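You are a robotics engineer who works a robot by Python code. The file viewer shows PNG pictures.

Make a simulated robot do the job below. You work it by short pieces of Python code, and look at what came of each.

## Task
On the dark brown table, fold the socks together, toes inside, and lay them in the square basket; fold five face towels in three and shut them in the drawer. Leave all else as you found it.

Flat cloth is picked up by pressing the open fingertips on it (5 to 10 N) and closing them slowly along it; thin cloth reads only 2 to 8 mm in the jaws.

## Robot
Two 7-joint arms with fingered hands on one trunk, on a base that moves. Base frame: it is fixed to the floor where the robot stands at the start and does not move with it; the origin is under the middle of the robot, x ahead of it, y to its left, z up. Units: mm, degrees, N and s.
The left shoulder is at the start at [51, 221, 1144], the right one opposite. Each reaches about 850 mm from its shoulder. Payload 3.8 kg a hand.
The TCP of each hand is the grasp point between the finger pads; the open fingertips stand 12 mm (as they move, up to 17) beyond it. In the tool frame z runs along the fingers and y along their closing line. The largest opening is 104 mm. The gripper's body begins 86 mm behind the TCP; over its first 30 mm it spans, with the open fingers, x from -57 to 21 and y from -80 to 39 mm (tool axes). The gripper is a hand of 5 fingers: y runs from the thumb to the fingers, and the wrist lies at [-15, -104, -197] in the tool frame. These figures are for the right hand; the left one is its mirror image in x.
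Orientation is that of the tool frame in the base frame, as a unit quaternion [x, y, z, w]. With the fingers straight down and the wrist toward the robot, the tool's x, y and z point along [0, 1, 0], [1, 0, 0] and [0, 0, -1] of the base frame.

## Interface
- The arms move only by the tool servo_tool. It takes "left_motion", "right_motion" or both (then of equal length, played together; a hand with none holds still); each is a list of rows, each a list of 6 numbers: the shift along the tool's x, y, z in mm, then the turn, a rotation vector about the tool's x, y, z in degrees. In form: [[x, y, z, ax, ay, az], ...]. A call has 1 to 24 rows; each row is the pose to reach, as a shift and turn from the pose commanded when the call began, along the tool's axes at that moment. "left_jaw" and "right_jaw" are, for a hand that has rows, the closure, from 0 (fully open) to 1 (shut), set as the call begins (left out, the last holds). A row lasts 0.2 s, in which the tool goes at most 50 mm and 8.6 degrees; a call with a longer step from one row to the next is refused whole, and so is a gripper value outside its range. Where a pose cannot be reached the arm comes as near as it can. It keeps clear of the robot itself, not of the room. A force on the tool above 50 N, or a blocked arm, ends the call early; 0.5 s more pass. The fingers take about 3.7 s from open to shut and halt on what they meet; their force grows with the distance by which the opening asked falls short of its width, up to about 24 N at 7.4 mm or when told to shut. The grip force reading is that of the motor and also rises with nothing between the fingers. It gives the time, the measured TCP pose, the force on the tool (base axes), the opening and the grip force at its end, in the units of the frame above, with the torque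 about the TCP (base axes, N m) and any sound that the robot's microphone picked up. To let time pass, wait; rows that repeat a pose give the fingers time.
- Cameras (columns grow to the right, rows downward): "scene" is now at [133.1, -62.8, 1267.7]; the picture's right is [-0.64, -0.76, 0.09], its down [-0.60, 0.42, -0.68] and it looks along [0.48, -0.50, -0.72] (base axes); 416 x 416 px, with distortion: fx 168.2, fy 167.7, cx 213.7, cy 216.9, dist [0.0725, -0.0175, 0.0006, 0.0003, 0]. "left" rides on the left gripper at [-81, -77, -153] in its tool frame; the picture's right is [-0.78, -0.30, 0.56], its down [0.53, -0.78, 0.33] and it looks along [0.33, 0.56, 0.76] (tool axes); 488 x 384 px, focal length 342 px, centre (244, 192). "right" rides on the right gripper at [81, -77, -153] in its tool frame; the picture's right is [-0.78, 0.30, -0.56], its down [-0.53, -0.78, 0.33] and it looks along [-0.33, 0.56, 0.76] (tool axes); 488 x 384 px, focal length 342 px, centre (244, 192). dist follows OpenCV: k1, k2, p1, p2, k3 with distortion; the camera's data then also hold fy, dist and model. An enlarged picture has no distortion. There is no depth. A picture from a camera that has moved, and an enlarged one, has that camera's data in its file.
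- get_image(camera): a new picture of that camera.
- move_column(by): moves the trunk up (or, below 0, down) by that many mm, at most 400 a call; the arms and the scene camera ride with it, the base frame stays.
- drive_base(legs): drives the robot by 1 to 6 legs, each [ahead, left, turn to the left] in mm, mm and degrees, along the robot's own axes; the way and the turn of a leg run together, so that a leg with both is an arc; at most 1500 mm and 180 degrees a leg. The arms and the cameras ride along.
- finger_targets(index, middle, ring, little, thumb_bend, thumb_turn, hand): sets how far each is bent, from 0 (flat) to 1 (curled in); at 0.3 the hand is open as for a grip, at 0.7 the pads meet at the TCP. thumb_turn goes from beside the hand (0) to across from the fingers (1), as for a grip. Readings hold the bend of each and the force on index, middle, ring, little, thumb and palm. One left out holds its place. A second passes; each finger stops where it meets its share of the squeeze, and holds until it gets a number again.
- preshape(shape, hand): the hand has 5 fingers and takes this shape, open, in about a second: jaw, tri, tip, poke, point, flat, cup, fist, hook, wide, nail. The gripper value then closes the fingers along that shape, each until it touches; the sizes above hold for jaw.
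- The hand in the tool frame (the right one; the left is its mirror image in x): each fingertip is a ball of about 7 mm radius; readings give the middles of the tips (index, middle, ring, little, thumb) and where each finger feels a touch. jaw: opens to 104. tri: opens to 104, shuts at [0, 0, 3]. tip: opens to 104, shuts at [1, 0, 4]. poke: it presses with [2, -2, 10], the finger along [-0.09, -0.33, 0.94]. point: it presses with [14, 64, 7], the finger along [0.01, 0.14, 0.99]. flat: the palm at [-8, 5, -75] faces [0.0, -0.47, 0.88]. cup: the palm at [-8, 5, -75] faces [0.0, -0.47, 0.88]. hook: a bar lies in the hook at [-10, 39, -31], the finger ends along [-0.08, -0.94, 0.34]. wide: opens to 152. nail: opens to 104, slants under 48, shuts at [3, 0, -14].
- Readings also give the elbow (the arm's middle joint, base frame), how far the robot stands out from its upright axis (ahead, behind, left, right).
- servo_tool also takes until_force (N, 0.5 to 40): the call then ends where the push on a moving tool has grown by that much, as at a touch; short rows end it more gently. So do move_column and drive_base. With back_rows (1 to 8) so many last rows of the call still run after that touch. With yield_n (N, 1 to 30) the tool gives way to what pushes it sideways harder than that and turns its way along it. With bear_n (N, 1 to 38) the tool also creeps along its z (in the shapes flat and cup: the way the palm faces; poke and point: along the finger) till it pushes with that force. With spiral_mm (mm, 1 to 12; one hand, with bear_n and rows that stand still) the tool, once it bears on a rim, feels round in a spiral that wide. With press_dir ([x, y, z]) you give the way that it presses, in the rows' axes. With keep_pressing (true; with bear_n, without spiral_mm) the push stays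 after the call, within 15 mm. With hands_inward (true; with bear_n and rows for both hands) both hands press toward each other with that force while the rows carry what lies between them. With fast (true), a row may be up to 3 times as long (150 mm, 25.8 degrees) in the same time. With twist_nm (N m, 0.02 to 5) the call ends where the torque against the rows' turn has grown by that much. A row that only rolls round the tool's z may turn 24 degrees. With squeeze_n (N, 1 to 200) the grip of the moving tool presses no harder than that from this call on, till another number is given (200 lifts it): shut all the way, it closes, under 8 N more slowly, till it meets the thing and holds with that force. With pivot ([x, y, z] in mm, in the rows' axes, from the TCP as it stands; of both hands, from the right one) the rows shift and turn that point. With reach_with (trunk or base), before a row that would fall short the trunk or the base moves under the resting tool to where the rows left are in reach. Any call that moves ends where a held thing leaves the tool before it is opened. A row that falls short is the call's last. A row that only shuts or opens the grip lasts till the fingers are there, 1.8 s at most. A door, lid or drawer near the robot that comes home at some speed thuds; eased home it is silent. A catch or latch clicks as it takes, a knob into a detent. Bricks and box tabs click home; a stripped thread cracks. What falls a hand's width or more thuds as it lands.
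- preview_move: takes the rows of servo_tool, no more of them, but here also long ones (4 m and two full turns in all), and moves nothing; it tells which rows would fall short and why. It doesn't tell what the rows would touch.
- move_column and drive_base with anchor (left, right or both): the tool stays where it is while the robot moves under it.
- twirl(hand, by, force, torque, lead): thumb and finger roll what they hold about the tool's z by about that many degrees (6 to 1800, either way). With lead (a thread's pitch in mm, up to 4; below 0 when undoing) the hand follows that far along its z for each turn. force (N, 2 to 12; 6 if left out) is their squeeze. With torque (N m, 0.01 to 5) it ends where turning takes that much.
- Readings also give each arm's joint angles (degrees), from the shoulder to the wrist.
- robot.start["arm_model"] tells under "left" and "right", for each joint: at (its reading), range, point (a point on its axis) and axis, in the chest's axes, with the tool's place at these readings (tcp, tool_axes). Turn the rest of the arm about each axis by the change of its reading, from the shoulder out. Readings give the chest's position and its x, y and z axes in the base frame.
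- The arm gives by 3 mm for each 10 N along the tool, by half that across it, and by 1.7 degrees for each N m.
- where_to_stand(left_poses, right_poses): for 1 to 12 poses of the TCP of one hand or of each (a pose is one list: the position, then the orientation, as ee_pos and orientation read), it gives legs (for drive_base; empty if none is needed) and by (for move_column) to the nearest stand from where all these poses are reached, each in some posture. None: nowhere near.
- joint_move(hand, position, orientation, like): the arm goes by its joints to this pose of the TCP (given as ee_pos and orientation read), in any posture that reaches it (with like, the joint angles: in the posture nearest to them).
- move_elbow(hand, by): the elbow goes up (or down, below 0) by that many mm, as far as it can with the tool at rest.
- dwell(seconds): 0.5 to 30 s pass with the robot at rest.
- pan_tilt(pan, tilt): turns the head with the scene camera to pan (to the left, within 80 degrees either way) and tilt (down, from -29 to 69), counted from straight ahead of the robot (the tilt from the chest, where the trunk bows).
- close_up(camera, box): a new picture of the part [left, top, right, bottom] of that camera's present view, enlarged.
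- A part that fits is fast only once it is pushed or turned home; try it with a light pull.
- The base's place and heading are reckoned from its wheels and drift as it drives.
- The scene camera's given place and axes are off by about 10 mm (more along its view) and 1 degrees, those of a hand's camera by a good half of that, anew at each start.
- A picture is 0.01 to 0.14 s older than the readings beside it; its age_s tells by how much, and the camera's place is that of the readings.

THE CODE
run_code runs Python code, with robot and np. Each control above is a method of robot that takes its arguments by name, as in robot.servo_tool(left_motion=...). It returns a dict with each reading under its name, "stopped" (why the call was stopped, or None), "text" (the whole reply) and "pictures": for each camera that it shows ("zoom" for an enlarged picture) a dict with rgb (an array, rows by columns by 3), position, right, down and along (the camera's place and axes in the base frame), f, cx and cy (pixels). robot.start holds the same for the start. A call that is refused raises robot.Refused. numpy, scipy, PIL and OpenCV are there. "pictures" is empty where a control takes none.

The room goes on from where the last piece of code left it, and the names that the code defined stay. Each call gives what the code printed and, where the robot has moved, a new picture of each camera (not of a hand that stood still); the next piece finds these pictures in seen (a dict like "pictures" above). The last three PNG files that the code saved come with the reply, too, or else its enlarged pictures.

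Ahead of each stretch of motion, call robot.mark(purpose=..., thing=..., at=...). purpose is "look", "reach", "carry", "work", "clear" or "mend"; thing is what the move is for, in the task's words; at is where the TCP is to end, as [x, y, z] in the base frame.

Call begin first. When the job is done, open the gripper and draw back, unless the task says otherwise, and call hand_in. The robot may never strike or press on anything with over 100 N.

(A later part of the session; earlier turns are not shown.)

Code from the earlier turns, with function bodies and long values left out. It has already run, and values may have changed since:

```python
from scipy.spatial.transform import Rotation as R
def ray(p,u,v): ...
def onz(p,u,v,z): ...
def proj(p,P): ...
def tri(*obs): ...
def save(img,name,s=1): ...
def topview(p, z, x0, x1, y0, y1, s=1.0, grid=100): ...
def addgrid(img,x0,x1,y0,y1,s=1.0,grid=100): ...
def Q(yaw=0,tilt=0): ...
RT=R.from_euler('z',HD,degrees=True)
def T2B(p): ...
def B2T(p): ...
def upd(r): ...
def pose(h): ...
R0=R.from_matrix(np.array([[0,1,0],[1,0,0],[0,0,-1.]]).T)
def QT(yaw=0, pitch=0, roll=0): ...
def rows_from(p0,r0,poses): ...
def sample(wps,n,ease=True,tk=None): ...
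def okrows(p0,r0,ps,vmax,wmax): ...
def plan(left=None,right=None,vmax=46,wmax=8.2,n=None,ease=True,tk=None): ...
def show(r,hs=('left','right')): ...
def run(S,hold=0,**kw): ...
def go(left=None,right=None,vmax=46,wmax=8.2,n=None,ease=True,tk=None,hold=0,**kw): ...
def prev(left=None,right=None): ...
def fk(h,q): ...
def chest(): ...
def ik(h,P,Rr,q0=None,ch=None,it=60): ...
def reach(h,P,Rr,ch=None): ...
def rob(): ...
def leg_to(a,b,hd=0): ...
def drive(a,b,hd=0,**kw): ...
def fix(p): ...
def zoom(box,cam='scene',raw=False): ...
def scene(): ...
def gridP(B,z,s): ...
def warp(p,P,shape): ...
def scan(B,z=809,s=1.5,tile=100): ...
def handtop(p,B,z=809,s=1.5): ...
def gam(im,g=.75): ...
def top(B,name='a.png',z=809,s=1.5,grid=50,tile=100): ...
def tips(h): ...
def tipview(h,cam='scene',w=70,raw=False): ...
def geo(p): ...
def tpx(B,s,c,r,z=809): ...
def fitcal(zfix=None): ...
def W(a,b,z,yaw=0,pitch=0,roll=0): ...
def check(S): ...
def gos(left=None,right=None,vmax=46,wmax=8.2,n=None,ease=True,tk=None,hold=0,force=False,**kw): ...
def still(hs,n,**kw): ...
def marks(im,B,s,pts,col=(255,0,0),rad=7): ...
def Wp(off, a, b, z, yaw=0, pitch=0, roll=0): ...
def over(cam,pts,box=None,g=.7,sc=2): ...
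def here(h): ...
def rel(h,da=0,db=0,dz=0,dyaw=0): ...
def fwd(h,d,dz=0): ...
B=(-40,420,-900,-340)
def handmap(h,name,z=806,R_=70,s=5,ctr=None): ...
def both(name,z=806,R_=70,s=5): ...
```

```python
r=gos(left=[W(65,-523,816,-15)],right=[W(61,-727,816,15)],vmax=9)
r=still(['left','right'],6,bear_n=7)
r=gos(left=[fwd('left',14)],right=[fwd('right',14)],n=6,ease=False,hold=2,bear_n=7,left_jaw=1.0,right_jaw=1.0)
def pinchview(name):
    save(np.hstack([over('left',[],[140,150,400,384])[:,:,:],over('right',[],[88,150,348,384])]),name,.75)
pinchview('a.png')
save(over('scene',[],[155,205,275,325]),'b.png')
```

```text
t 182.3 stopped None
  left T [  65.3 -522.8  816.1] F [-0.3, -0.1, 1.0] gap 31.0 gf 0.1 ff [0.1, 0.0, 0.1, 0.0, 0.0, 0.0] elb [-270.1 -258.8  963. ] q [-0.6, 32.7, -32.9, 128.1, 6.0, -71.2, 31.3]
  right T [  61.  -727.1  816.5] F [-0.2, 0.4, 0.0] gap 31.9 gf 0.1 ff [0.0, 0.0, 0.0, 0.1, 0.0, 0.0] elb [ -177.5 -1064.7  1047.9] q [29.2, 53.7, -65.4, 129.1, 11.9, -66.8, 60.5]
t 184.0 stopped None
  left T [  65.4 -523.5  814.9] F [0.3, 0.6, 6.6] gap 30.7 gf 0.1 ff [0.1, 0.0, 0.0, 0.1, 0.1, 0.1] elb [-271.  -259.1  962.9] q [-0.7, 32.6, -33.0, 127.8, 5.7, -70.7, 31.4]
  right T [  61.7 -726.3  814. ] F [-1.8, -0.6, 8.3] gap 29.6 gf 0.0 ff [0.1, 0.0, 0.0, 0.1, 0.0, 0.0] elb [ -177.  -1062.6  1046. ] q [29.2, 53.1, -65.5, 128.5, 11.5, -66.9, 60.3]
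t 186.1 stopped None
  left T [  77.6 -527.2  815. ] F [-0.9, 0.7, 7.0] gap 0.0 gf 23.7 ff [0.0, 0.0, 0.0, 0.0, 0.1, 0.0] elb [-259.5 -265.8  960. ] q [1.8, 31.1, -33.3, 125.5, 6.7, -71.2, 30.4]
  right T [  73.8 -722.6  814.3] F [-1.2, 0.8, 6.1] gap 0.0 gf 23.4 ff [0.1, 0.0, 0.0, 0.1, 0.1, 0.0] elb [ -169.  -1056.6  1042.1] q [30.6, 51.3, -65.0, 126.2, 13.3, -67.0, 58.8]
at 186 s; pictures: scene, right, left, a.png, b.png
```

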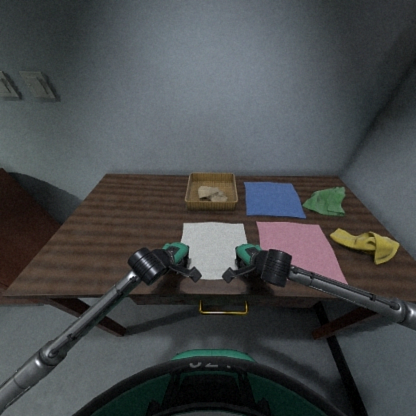

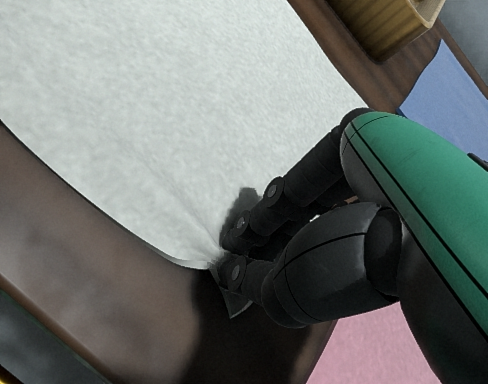

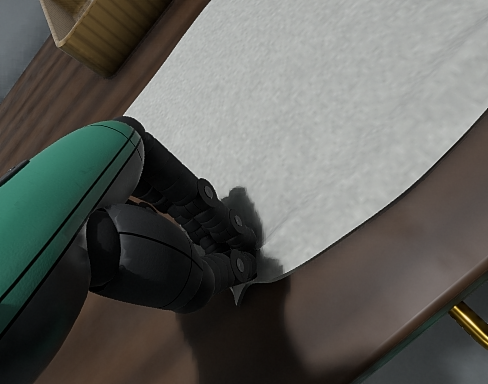

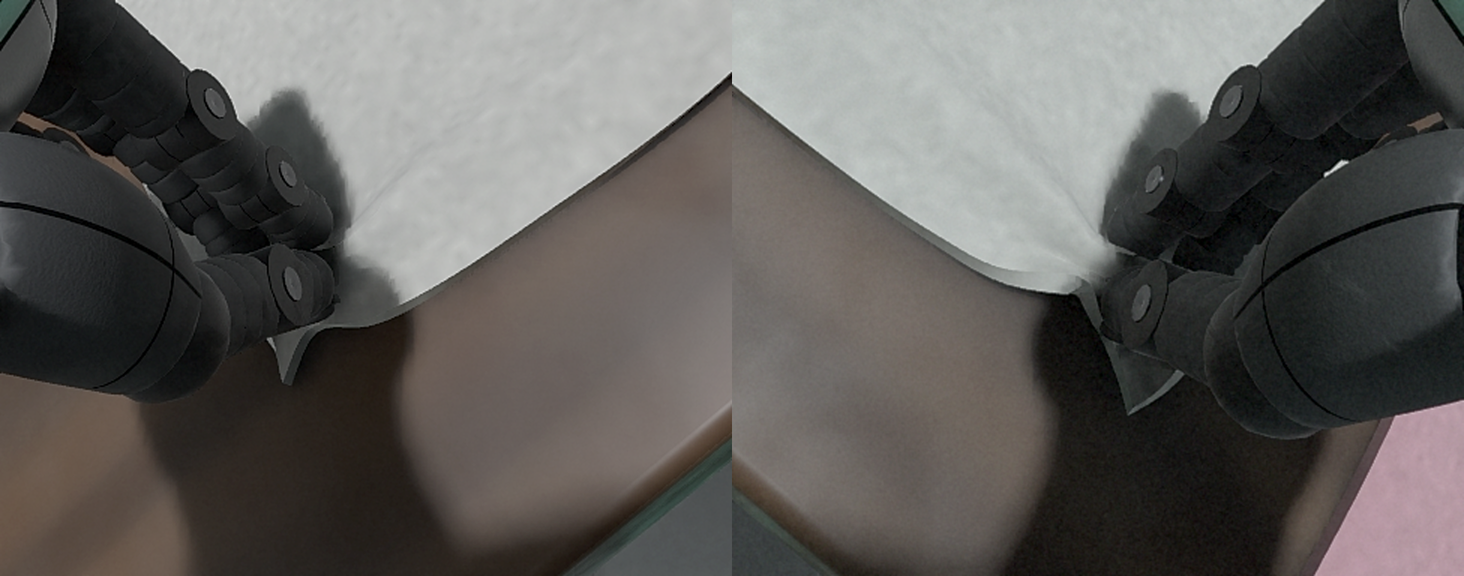

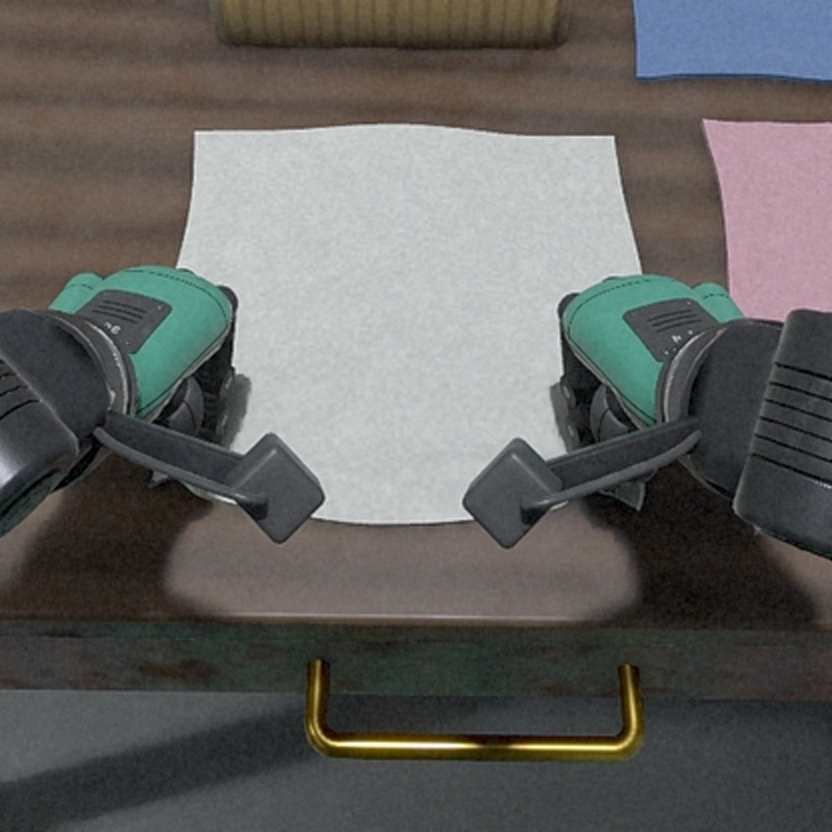

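```python
def V(a,b,z,yaw=0,tp=0):
    # tp: pitch about the table's long axis (<0: wrist goes over forward)
    return (T2B([a,b,z]),RT*R.from_euler('y',-tp,degrees=True)*R.from_euler('z',yaw,degrees=True)*R0)
robot.mark(purpose='work',thing='fold the white face towel, near third',at=list(T2B([160,-730,828])))
arc=[(86,838,-6),(113,856,-17),(146,848,-29),(162,828,-36)]
r=gos(left=[V(a+2,-520,z,-15,p) for a,z,p in arc],right=[V(a-1,-730,z,15,p) for a,z,p in arc],vmax=16,wmax=4.5)
pinchview('a.png')
save(over('scene',[],[155,195,275,315]),'b.png')
```

```text
t 189.0 stopped None
  left T [ 164.5 -520.7  824.9] F [-0.2, -2.7, 0.0] gap 0.0 gf 23.5 ff [0.0, 0.1, 0.0, 0.1, 0.0, 0.1] elb [ -94.7 -348.   993. ] q [37.4, 13.7, -29.7, 79.7, 35.5, -99.4, 15.8]
  right T [ 162.1 -729.2  825.4] F [0.1, 2.8, -0.2] gap 0.0 gf 24.2 ff [0.1, 0.0, 0.1, 0.0, 0.1, 0.1] elb [ -63.2 -969.  1053. ] q [52.1, 30.0, -58.1, 81.4, 61.0, -85.2, 28.5]
at 189 s; pictures: scene, right, left, a.png, b.png
```

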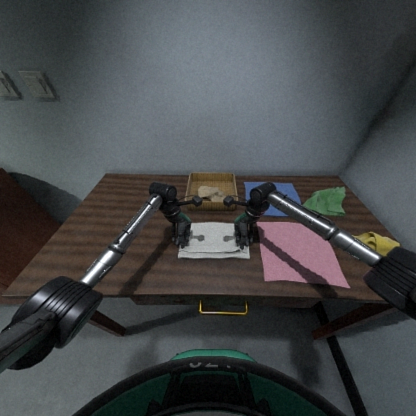

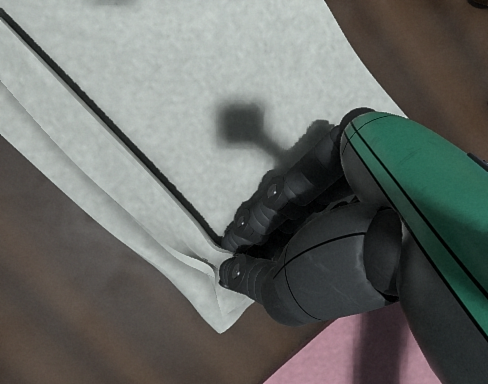

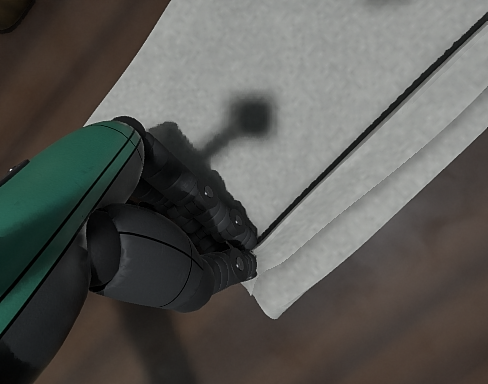

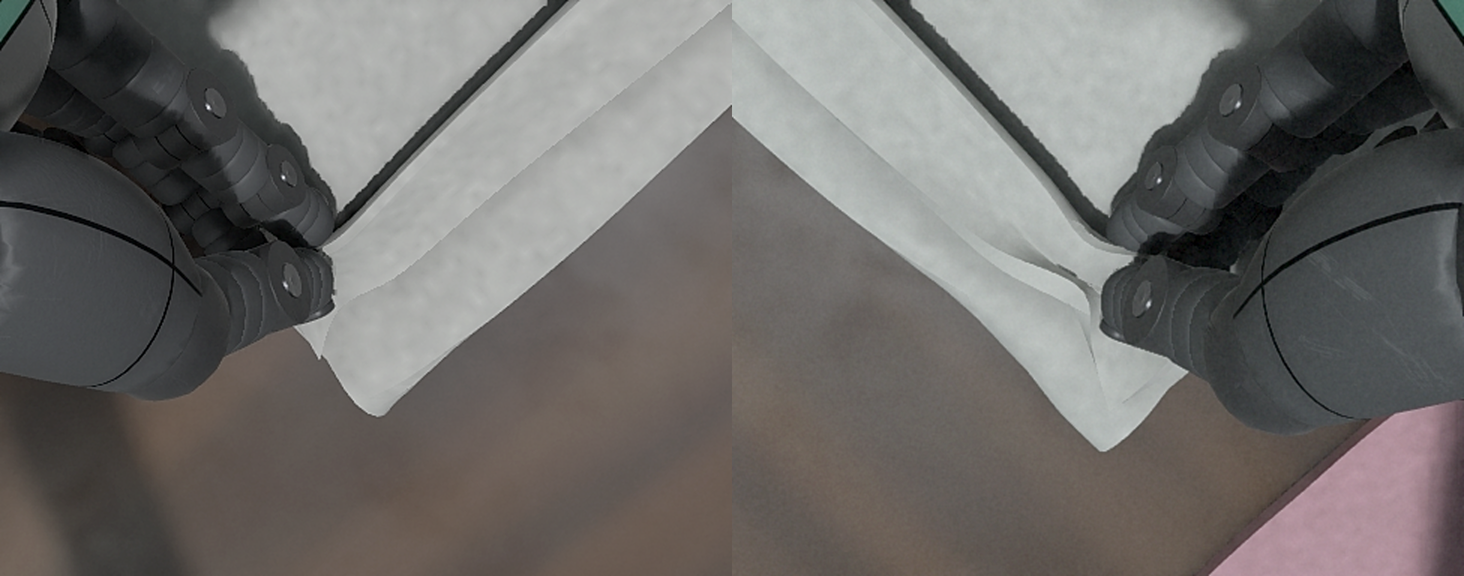

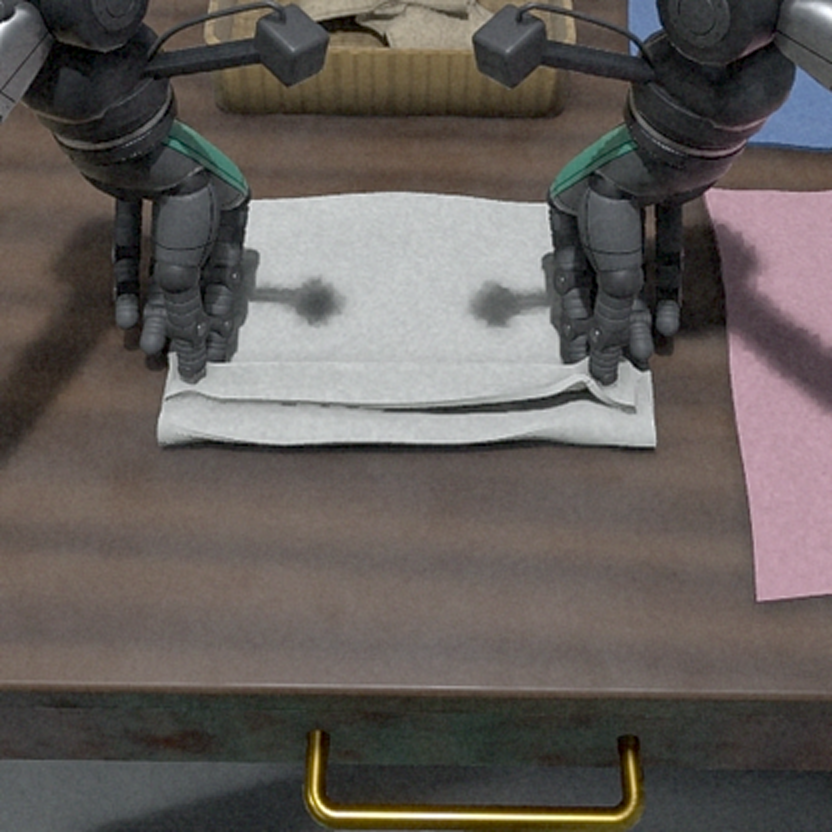

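```python
r=gos(left=[V(168,-521,829,-15,-36)],right=[V(166,-729,829,15,-36)],n=4,ease=False,left_jaw=.8,right_jaw=.8)
pinchview('a.png')
save(over('scene',[],[165,205,265,305]),'b.png')
```

```text
t 191.0 stopped None
  left T [ 168.3 -518.9  828.3] F [0.4, 0.0, -0.2] gap 20.6 gf 6.0 ff [0.0, 0.0, 0.0, 0.0, 0.1, 0.0] elb [ -92.9 -347.4  993.8] q [37.8, 13.8, -29.6, 79.8, 35.2, -99.3, 15.7]
  right T [ 166.  -729.6  829.7] F [-0.8, 0.2, -0.5] gap 19.4 gf 0.1 ff [0.1, 0.1, 0.1, 0.0, 0.0, 0.1] elb [ -60.8 -966.3 1055. ] q [52.9, 29.5, -58.1, 80.7, 60.8, -85.9, 28.4]
at 192 s; pictures: scene, right, left, a.png, b.png
```

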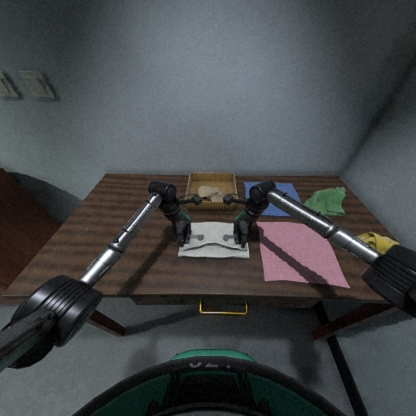

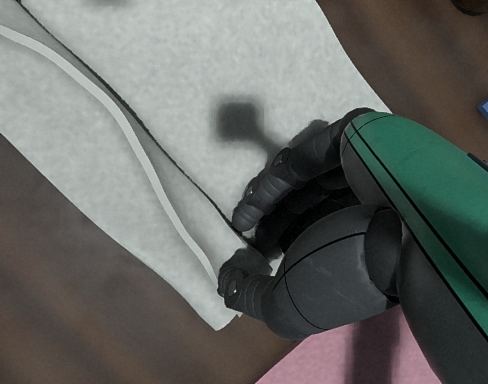

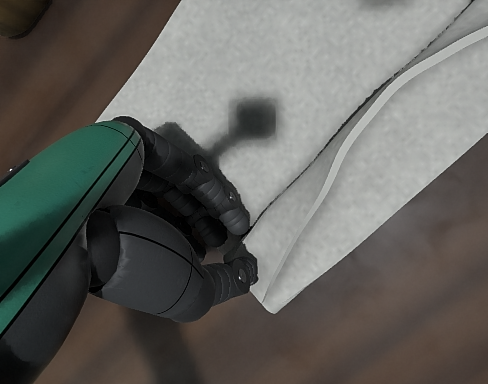

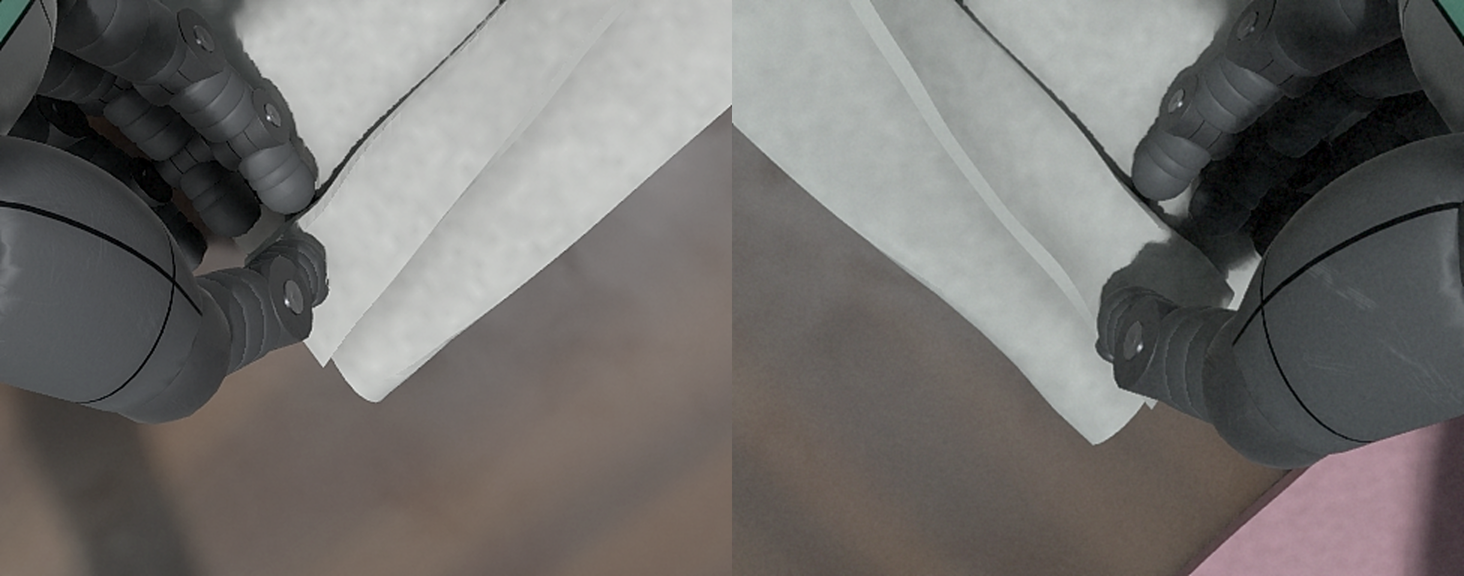

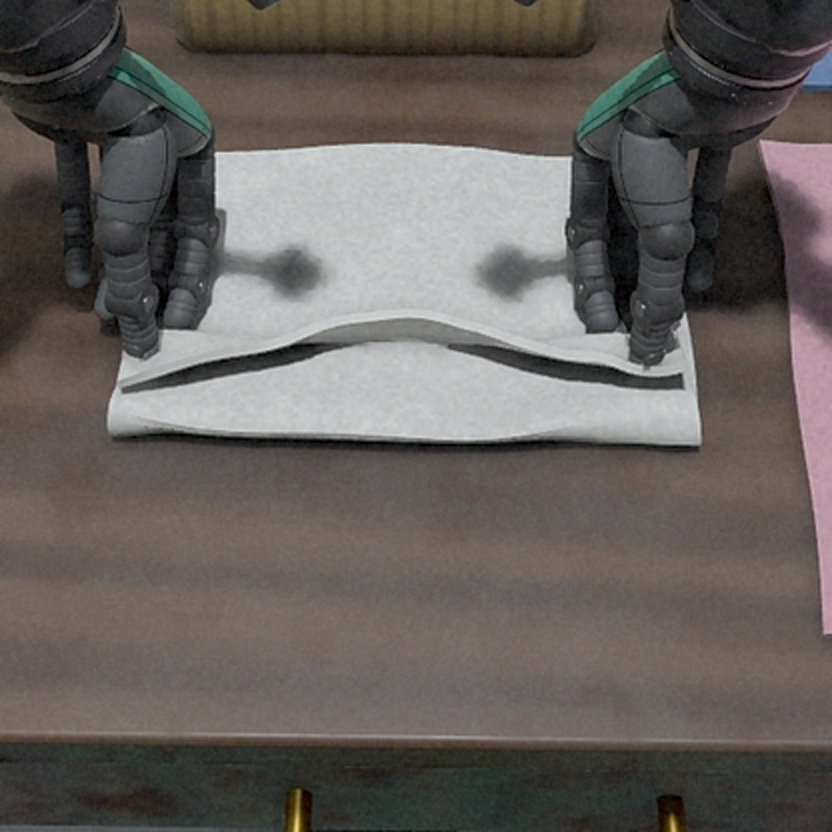

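```python
robot.mark(purpose='reach',thing='far corners of the white face towel',at=list(T2B([276,-727,830])))
path=[(205,833,-32),(240,852,-16),(274,835,0)]
r=gos(left=[V(a+2,-521,z,-15,p) for a,z,p in path],right=[V(a-1,-728,z,15,p) for a,z,p in path],vmax=18,wmax=5,left_jaw=.72,right_jaw=.72)
both('a.png')
B=(80,330,-790,-460);im=top(B,'b.png',z=808,s=2.5,tile=90,grid=50)
save(over('scene',[],[165,205,265,305]),'c.png')
```

```text
t 194.6 stopped None
  left T [ 275.6 -521.1  834.8] F [0.4, 0.0, 0.0] gap 28.1 gf 0.0 ff [0.0, 0.0, 0.1, 0.1, 0.0, 0.0] elb [-111.2 -332.7  983.1] q [33.7, 16.8, -31.7, 86.0, 19.6, -67.6, 15.3]
  right T [ 272.8 -727.9  835.1] F [-0.4, 0.6, -0.3] gap 28.1 gf 0.1 ff [0.0, 0.0, 0.0, 0.0, 0.0, 0.1] elb [ -74.8 -983.7 1050.1] q [50.4, 33.3, -60.5, 87.4, 34.2, -58.3, 35.3]
at 195 s; pictures: scene, right, left, a.png, b.png, c.png
```

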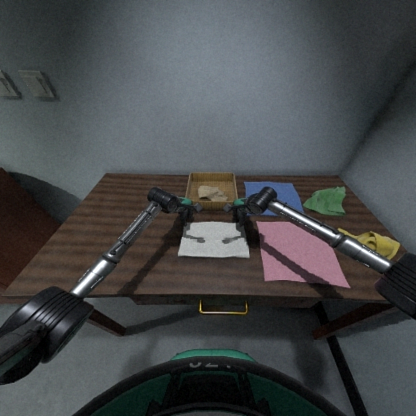

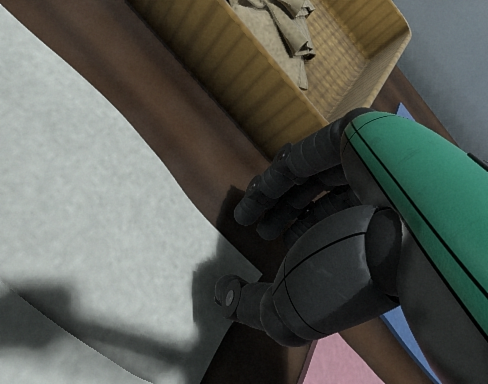

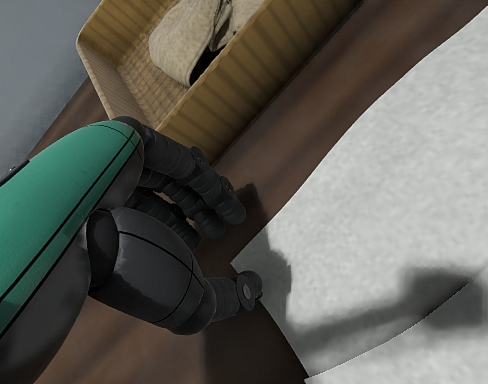

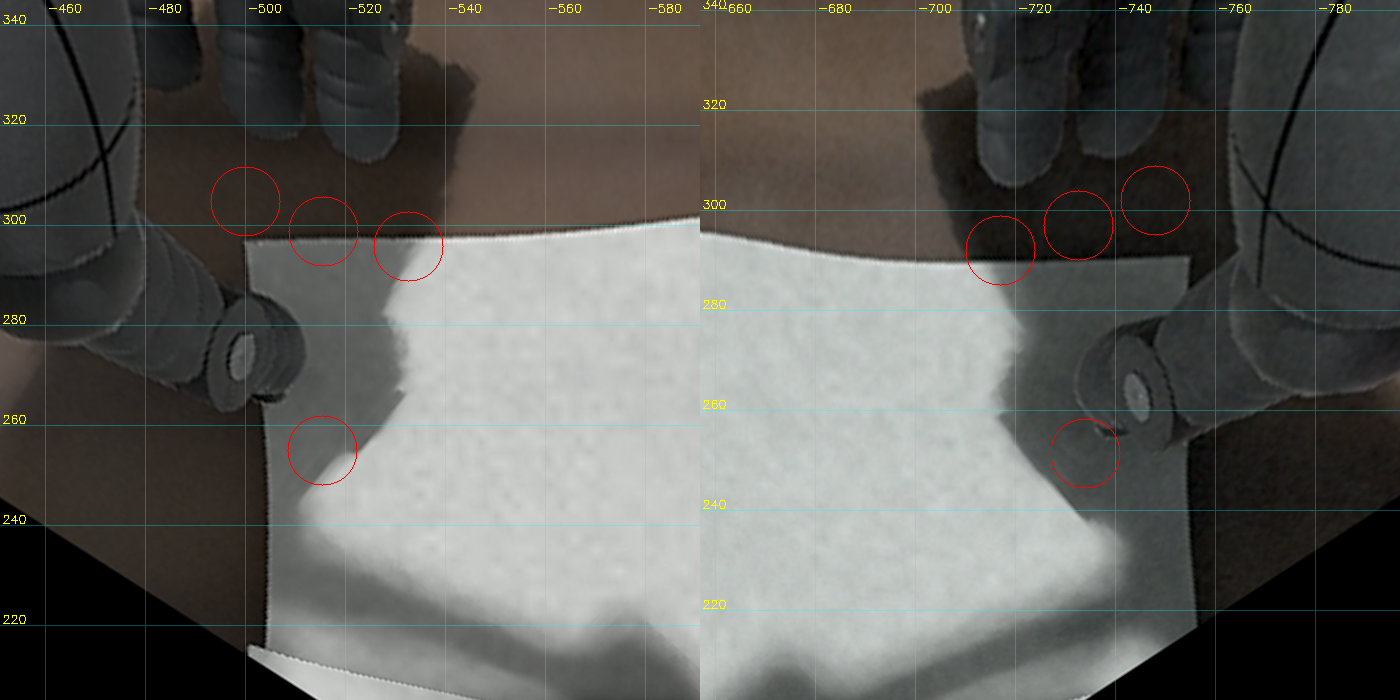

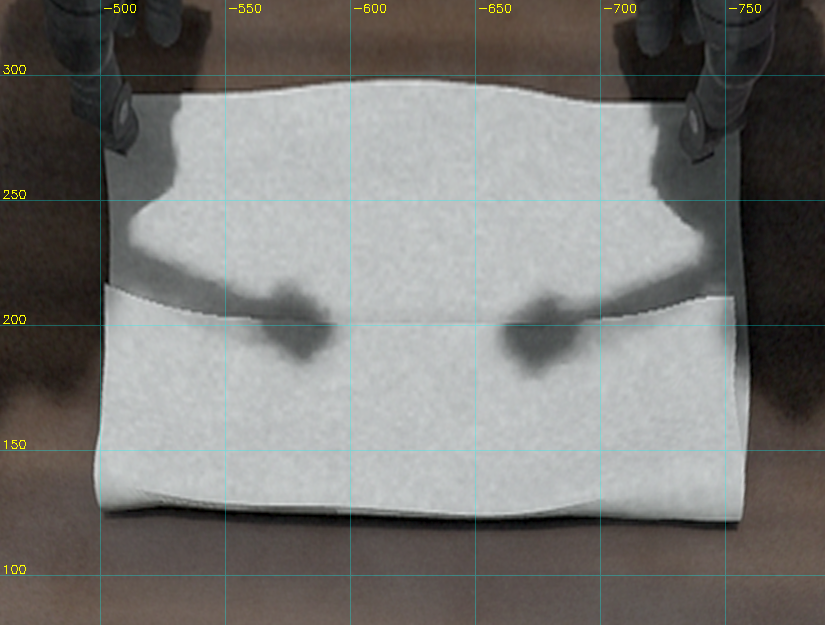

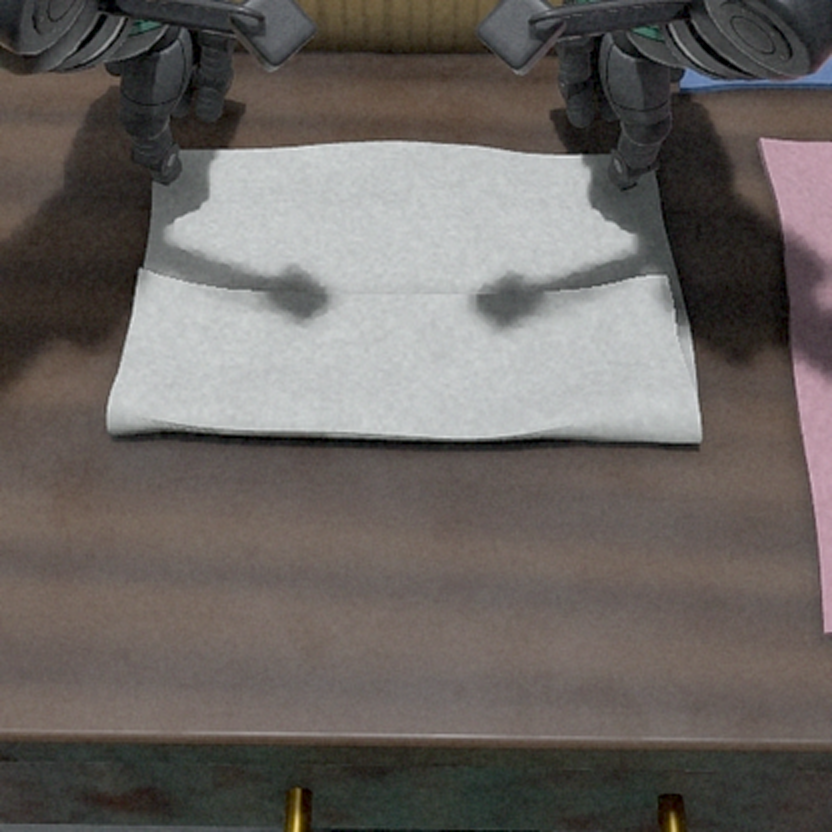

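```python
r=gos(left=[V(272,-524,816,-15)],right=[V(265,-728,816,15)],vmax=10)
r=still(['left','right'],6,bear_n=7)
r=gos(left=[fwd('left',-13)],right=[fwd('right',-13)],n=6,ease=False,hold=2,bear_n=7,left_jaw=1.0,right_jaw=1.0)
pinchview('a.png')
robot.mark(purpose='work',thing='fold the white face towel, far third',at=list(T2B([176,-732,830])))
arc=[(248,835,5),(224,851,14),(194,846,24),(178,831,30)]
r=gos(left=[V(a+3,-520,z,-15,p) for a,z,p in arc],right=[V(a-3,-732,z,15,p) for a,z,p in arc],vmax=16,wmax=4.5)
pinchview('b.png')
save(over('scene',[],[165,205,265,305]),'c.png')
```

```text
t 195.8 stopped None
  left T [ 272.7 -524.3  816.4] F [0.1, 0.3, 0.6] gap 28.1 gf 0.0 ff [0.1, 0.0, 0.0, 0.0, 0.0, 0.1] elb [-116.8 -335.1  979.1] q [32.3, 16.5, -32.3, 84.6, 18.7, -64.6, 15.2]
  right T [ 264.7 -727.8  816.1] F [-0.2, 0.6, 0.1] gap 28.1 gf 0.1 ff [0.0, 0.1, 0.1, 0.1, 0.0, 0.0] elb [ -80.8 -983.9 1043.2] q [48.3, 33.3, -60.9, 87.3, 31.9, -56.8, 36.9]
t 197.2 stopped None
  left T [ 272.4 -524.7  814.2] F [0.2, 0.5, 7.0] gap 29.3 gf 0.0 ff [0.0, 0.1, 0.0, 0.0, 0.1, 0.0] elb [-117.8 -336.1  979. ] q [32.3, 16.4, -32.4, 84.1, 18.6, -64.1, 15.1]
  right T [ 265.3 -727.9  814.1] F [-0.8, 0.4, 6.7] gap 29.6 gf 0.1 ff [0.0, 0.0, 0.1, 0.1, 0.1, 0.1] elb [ -81.1 -981.8 1041.1] q [48.1, 33.0, -60.9, 86.6, 31.7, -56.2, 36.8]
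t 199.3 stopped None
  left T [ 259.5 -522.5  815.7] F [-0.7, -1.0, 6.5] gap 0.0 gf 23.8 ff [0.0, 0.0, 0.0, 0.0, 0.0, 0.1] elb [-127.4 -327.9  973.9] q [30.0, 17.8, -32.0, 88.0, 18.5, -64.9, 15.9]
  right T [ 252.9 -730.5  814.5] F [0.5, 1.8, 7.1] gap 0.0 gf 23.5 ff [0.0, 0.0, 0.0, 0.0, 0.0, 0.0] elb [ -88.5 -991.4 1039.9] q [46.6, 34.9, -60.7, 90.2, 30.8, -56.7, 38.2]
t 202.1 stopped None
  left T [ 181.7 -518.9  826.8] F [-0.3, -0.8, 1.0] gap 0.0 gf 24.2 ff [0.0, 0.0, 0.0, 0.0, 0.0, 0.0] elb [-278.1 -299.4  944.1] q [-2.1, 23.6, -28.6, 113.8, -20.4, -38.2, 33.8]
  right T [ 174.3 -732.4  826.6] F [0.6, 1.6, 0.9] gap 0.0 gf 23.6 ff [0.0, 0.0, 0.0, 0.0, 0.0, 0.1] elb [ -190.8 -1039.9  1013.1] q [21.5, 46.5, -59.4, 115.4, -26.3, -49.8, 70.0]
at 202 s; pictures: scene, right, left, a.png, b.png, c.png
```

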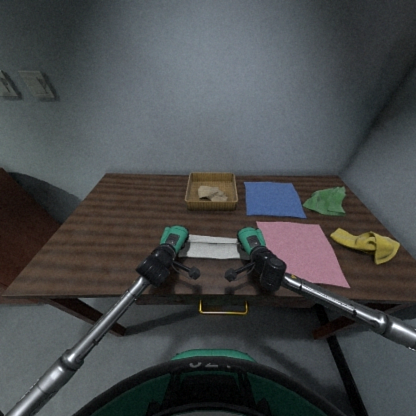

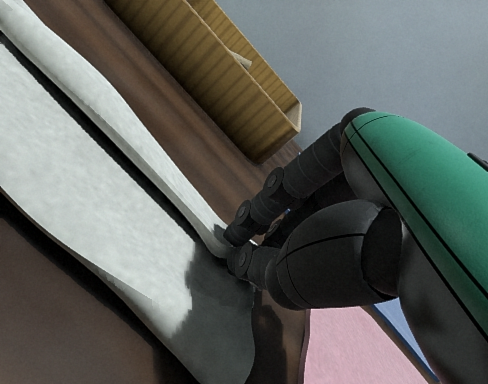

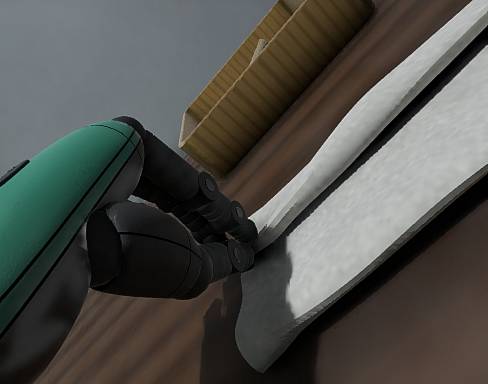

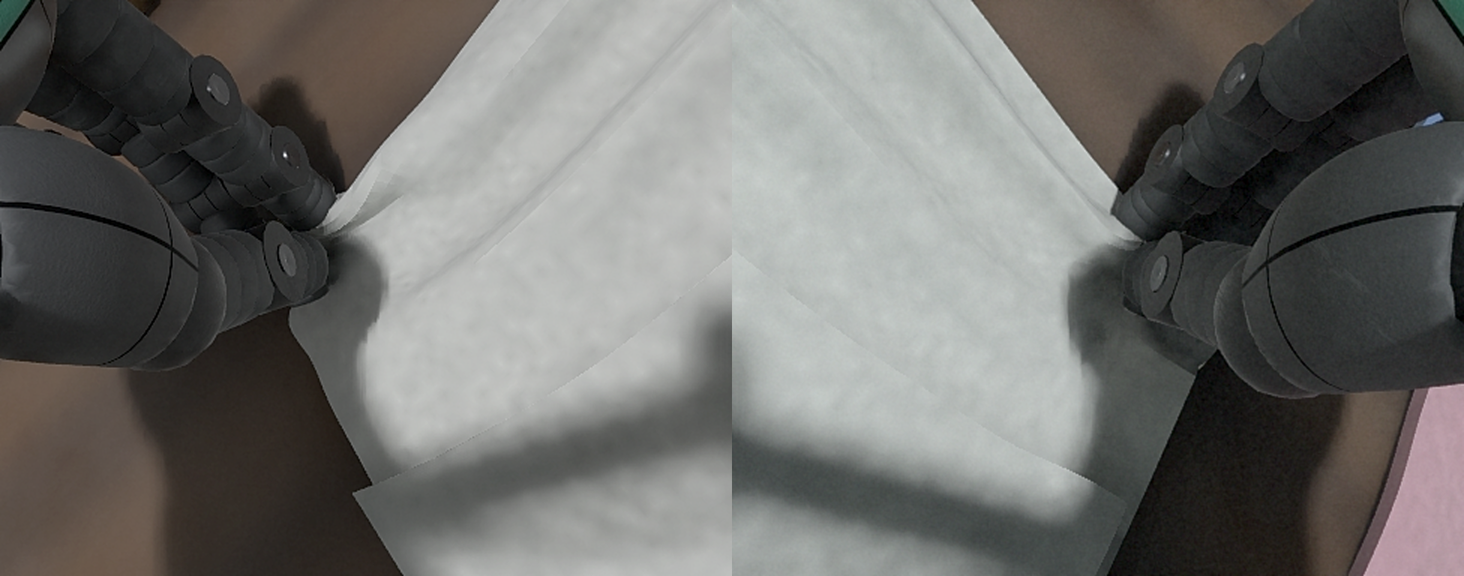

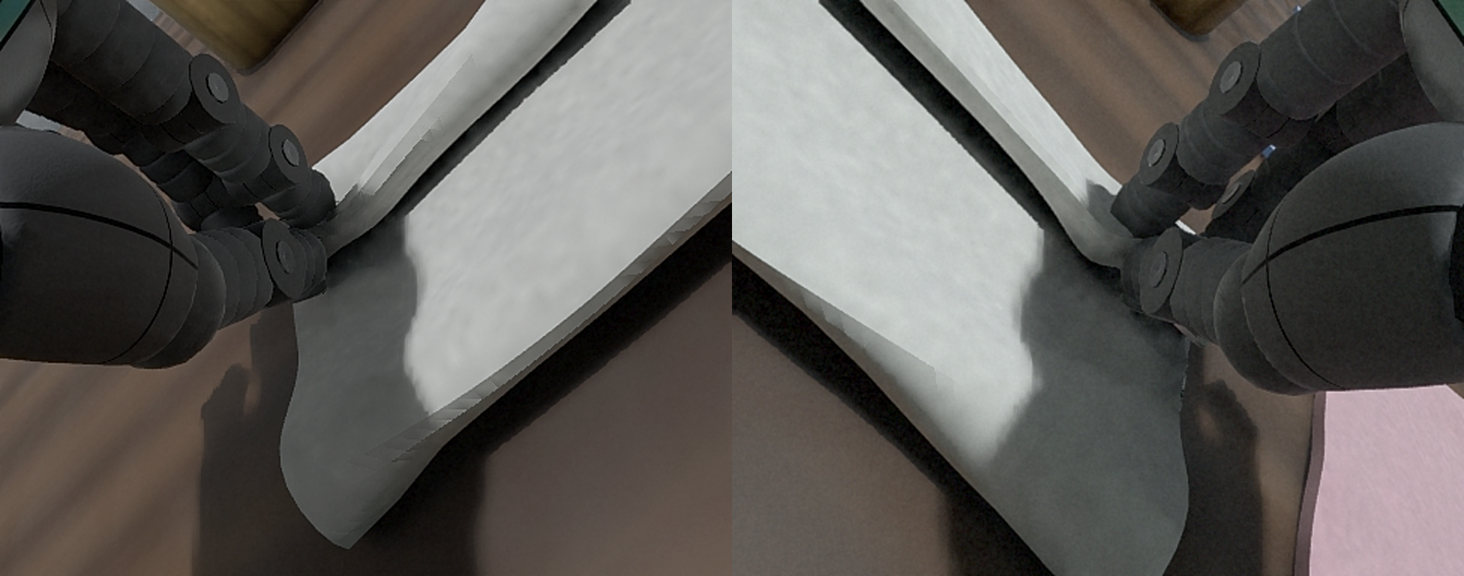

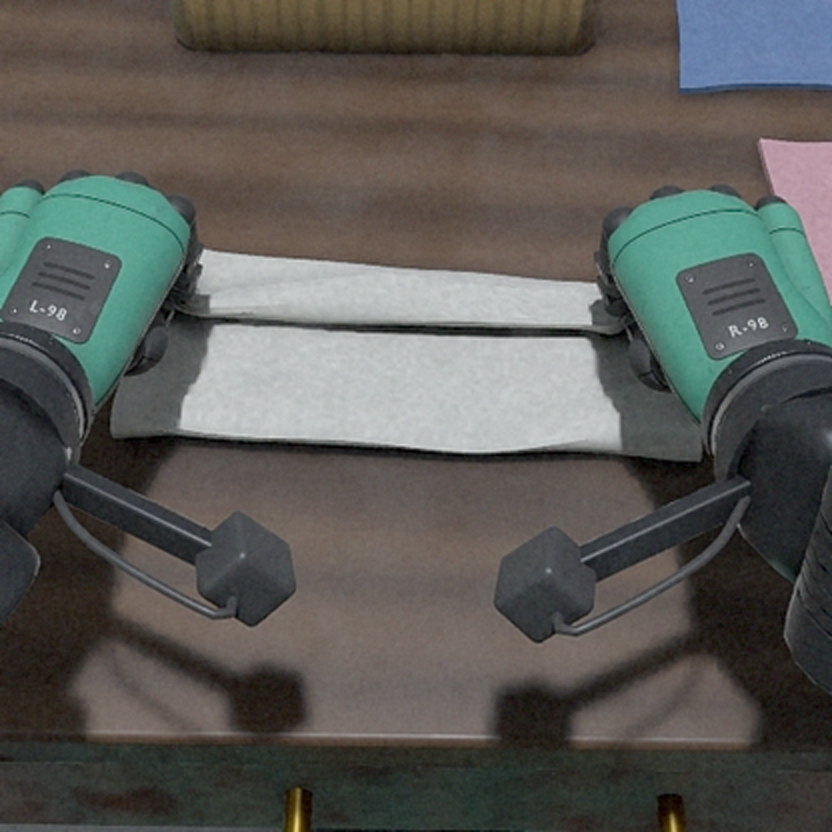

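```python
r=gos(left=[V(176,-521,833,-15,28)],right=[V(170,-731,833,15,28)],n=4,ease=False,left_jaw=.8,right_jaw=.8)
robot.mark(purpose='clear',thing='white face towel',at=list(T2B([70,-800,880])))
path=[(135,838,24,0),(100,865,12,15),(70,885,0,75)]
r=gos(left=[V(a+2,-521+o,z,-15,p) for a,z,p,o in path],right=[V(a-2,-731-o,z,15,p) for a,z,p,o in path],vmax=20,wmax=5,left_jaw=.71,right_jaw=.71)
B=(80,330,-790,-460);im=top(B,'b.png',z=812,s=2.5,tile=90,grid=50)
save(over('scene',[],[165,205,265,305]),'c.png')
save(np.hstack([over('left',[],[150,0,488,260]),over('right',[],[0,0,338,260])]),'a.png',.75)
```

```text
t 203.3 stopped None
  left T [ 175.5 -521.1  832.8] F [0.1, 0.0, -0.1] gap 20.6 gf 0.1 ff [0.0, 0.1, 0.0, 0.0, 0.1, 0.1] elb [-275.1 -295.7  945.1] q [-1.5, 24.4, -29.2, 115.9, -17.7, -42.1, 32.3]
  right T [ 169.9 -731.5  832.7] F [-0.1, 0.5, -0.1] gap 20.3 gf 0.1 ff [0.1, 0.0, 0.0, 0.0, 0.0, 0.0] elb [ -189.4 -1041.6  1016.1] q [22.2, 47.1, -59.3, 117.2, -23.0, -51.5, 68.0]
t 205.9 stopped None
  left T [  72.3 -445.5  885.4] F [0.0, 0.0, -0.1] gap 28.1 gf 0.1 ff [0.0, 0.0, 0.0, 0.1, 0.0, 0.0] elb [-281.7 -216.5  991.8] q [-5.1, 41.1, -13.2, 137.3, 24.5, -75.6, 23.5]
  right T [  68.4 -806.1  885.3] F [-0.5, 0.6, -0.2] gap 27.3 gf 0.0 ff [0.0, 0.1, 0.0, 0.1, 0.0, 0.1] elb [ -211.8 -1117.5  1127. ] q [27.2, 72.9, -51.0, 138.3, 29.6, -60.6, 54.6]
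at 206 s; pictures: scene, right, left, b.png, c.png, a.png
```

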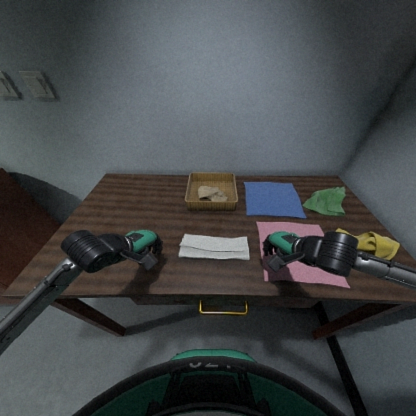

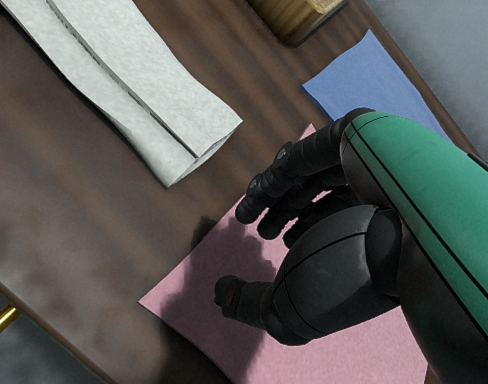

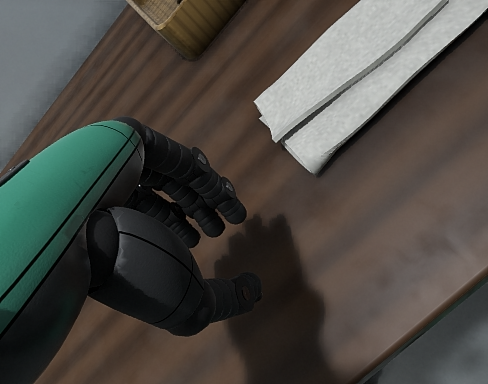

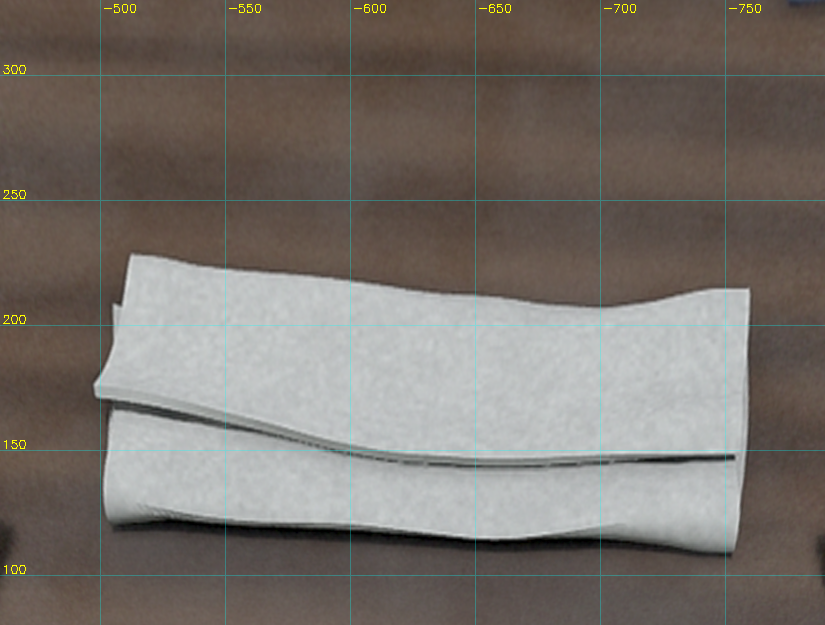

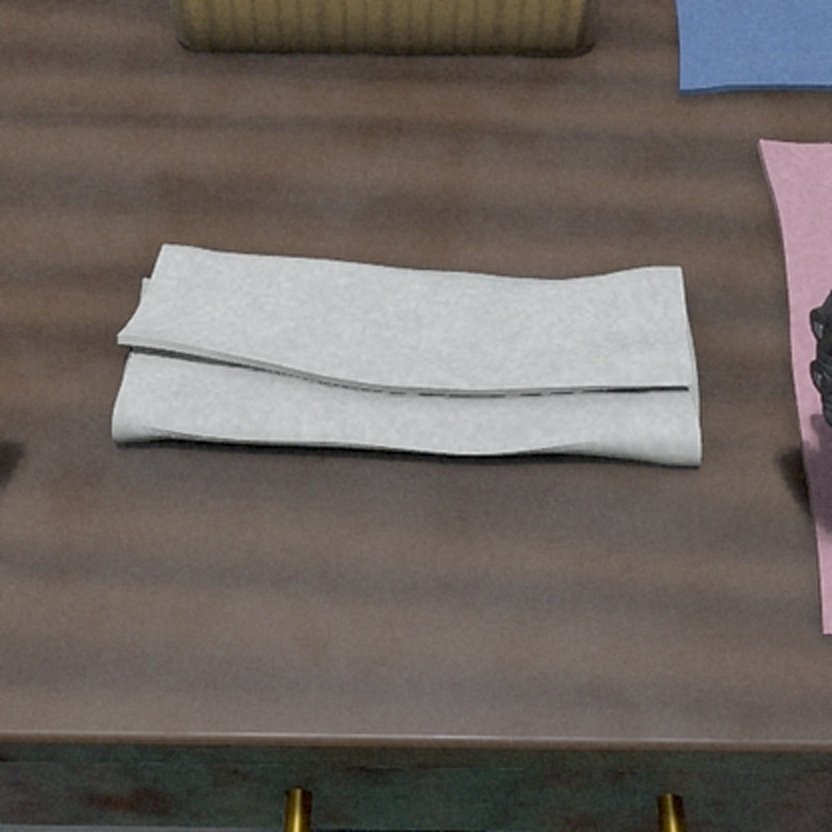

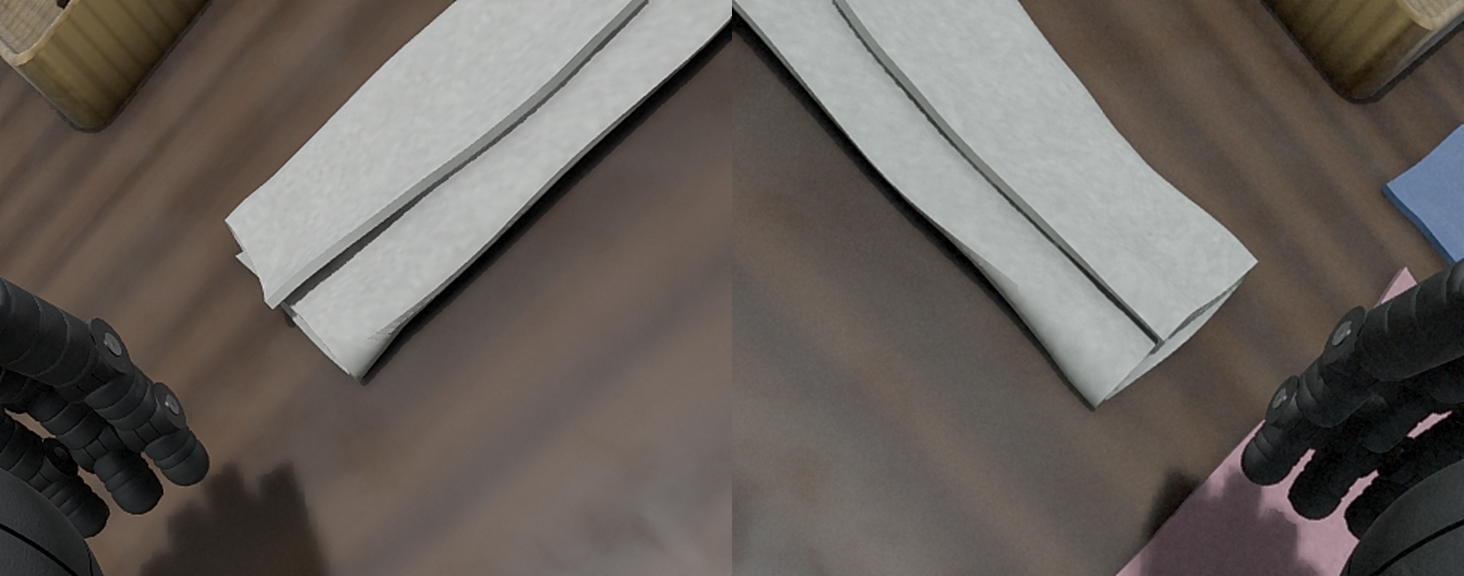

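```python
zL=zoom([230,60,370,190],'left');zR=zoom([130,80,270,210],'right');zSL=zoom([172,228,212,268]);zSR=zoom([217,228,257,268])
def mont(ims,name,sc=1.5):
    h=max(i.shape[0] for i in ims);save(np.hstack([np.pad(gam(i,.9),((0,h-i.shape[0]),(0,0),(0,0))) for i in ims]),name,sc)
mont([zL['rgb'],zSL['rgb']],'a.png');mont([zR['rgb'],zSR['rgb']],'b.png');print(zL['rgb'].shape,zSL['rgb'].shape)
```

```text
(384, 488, 3) (416, 416, 3)
at 206 s; pictures: a.png, b.png
```

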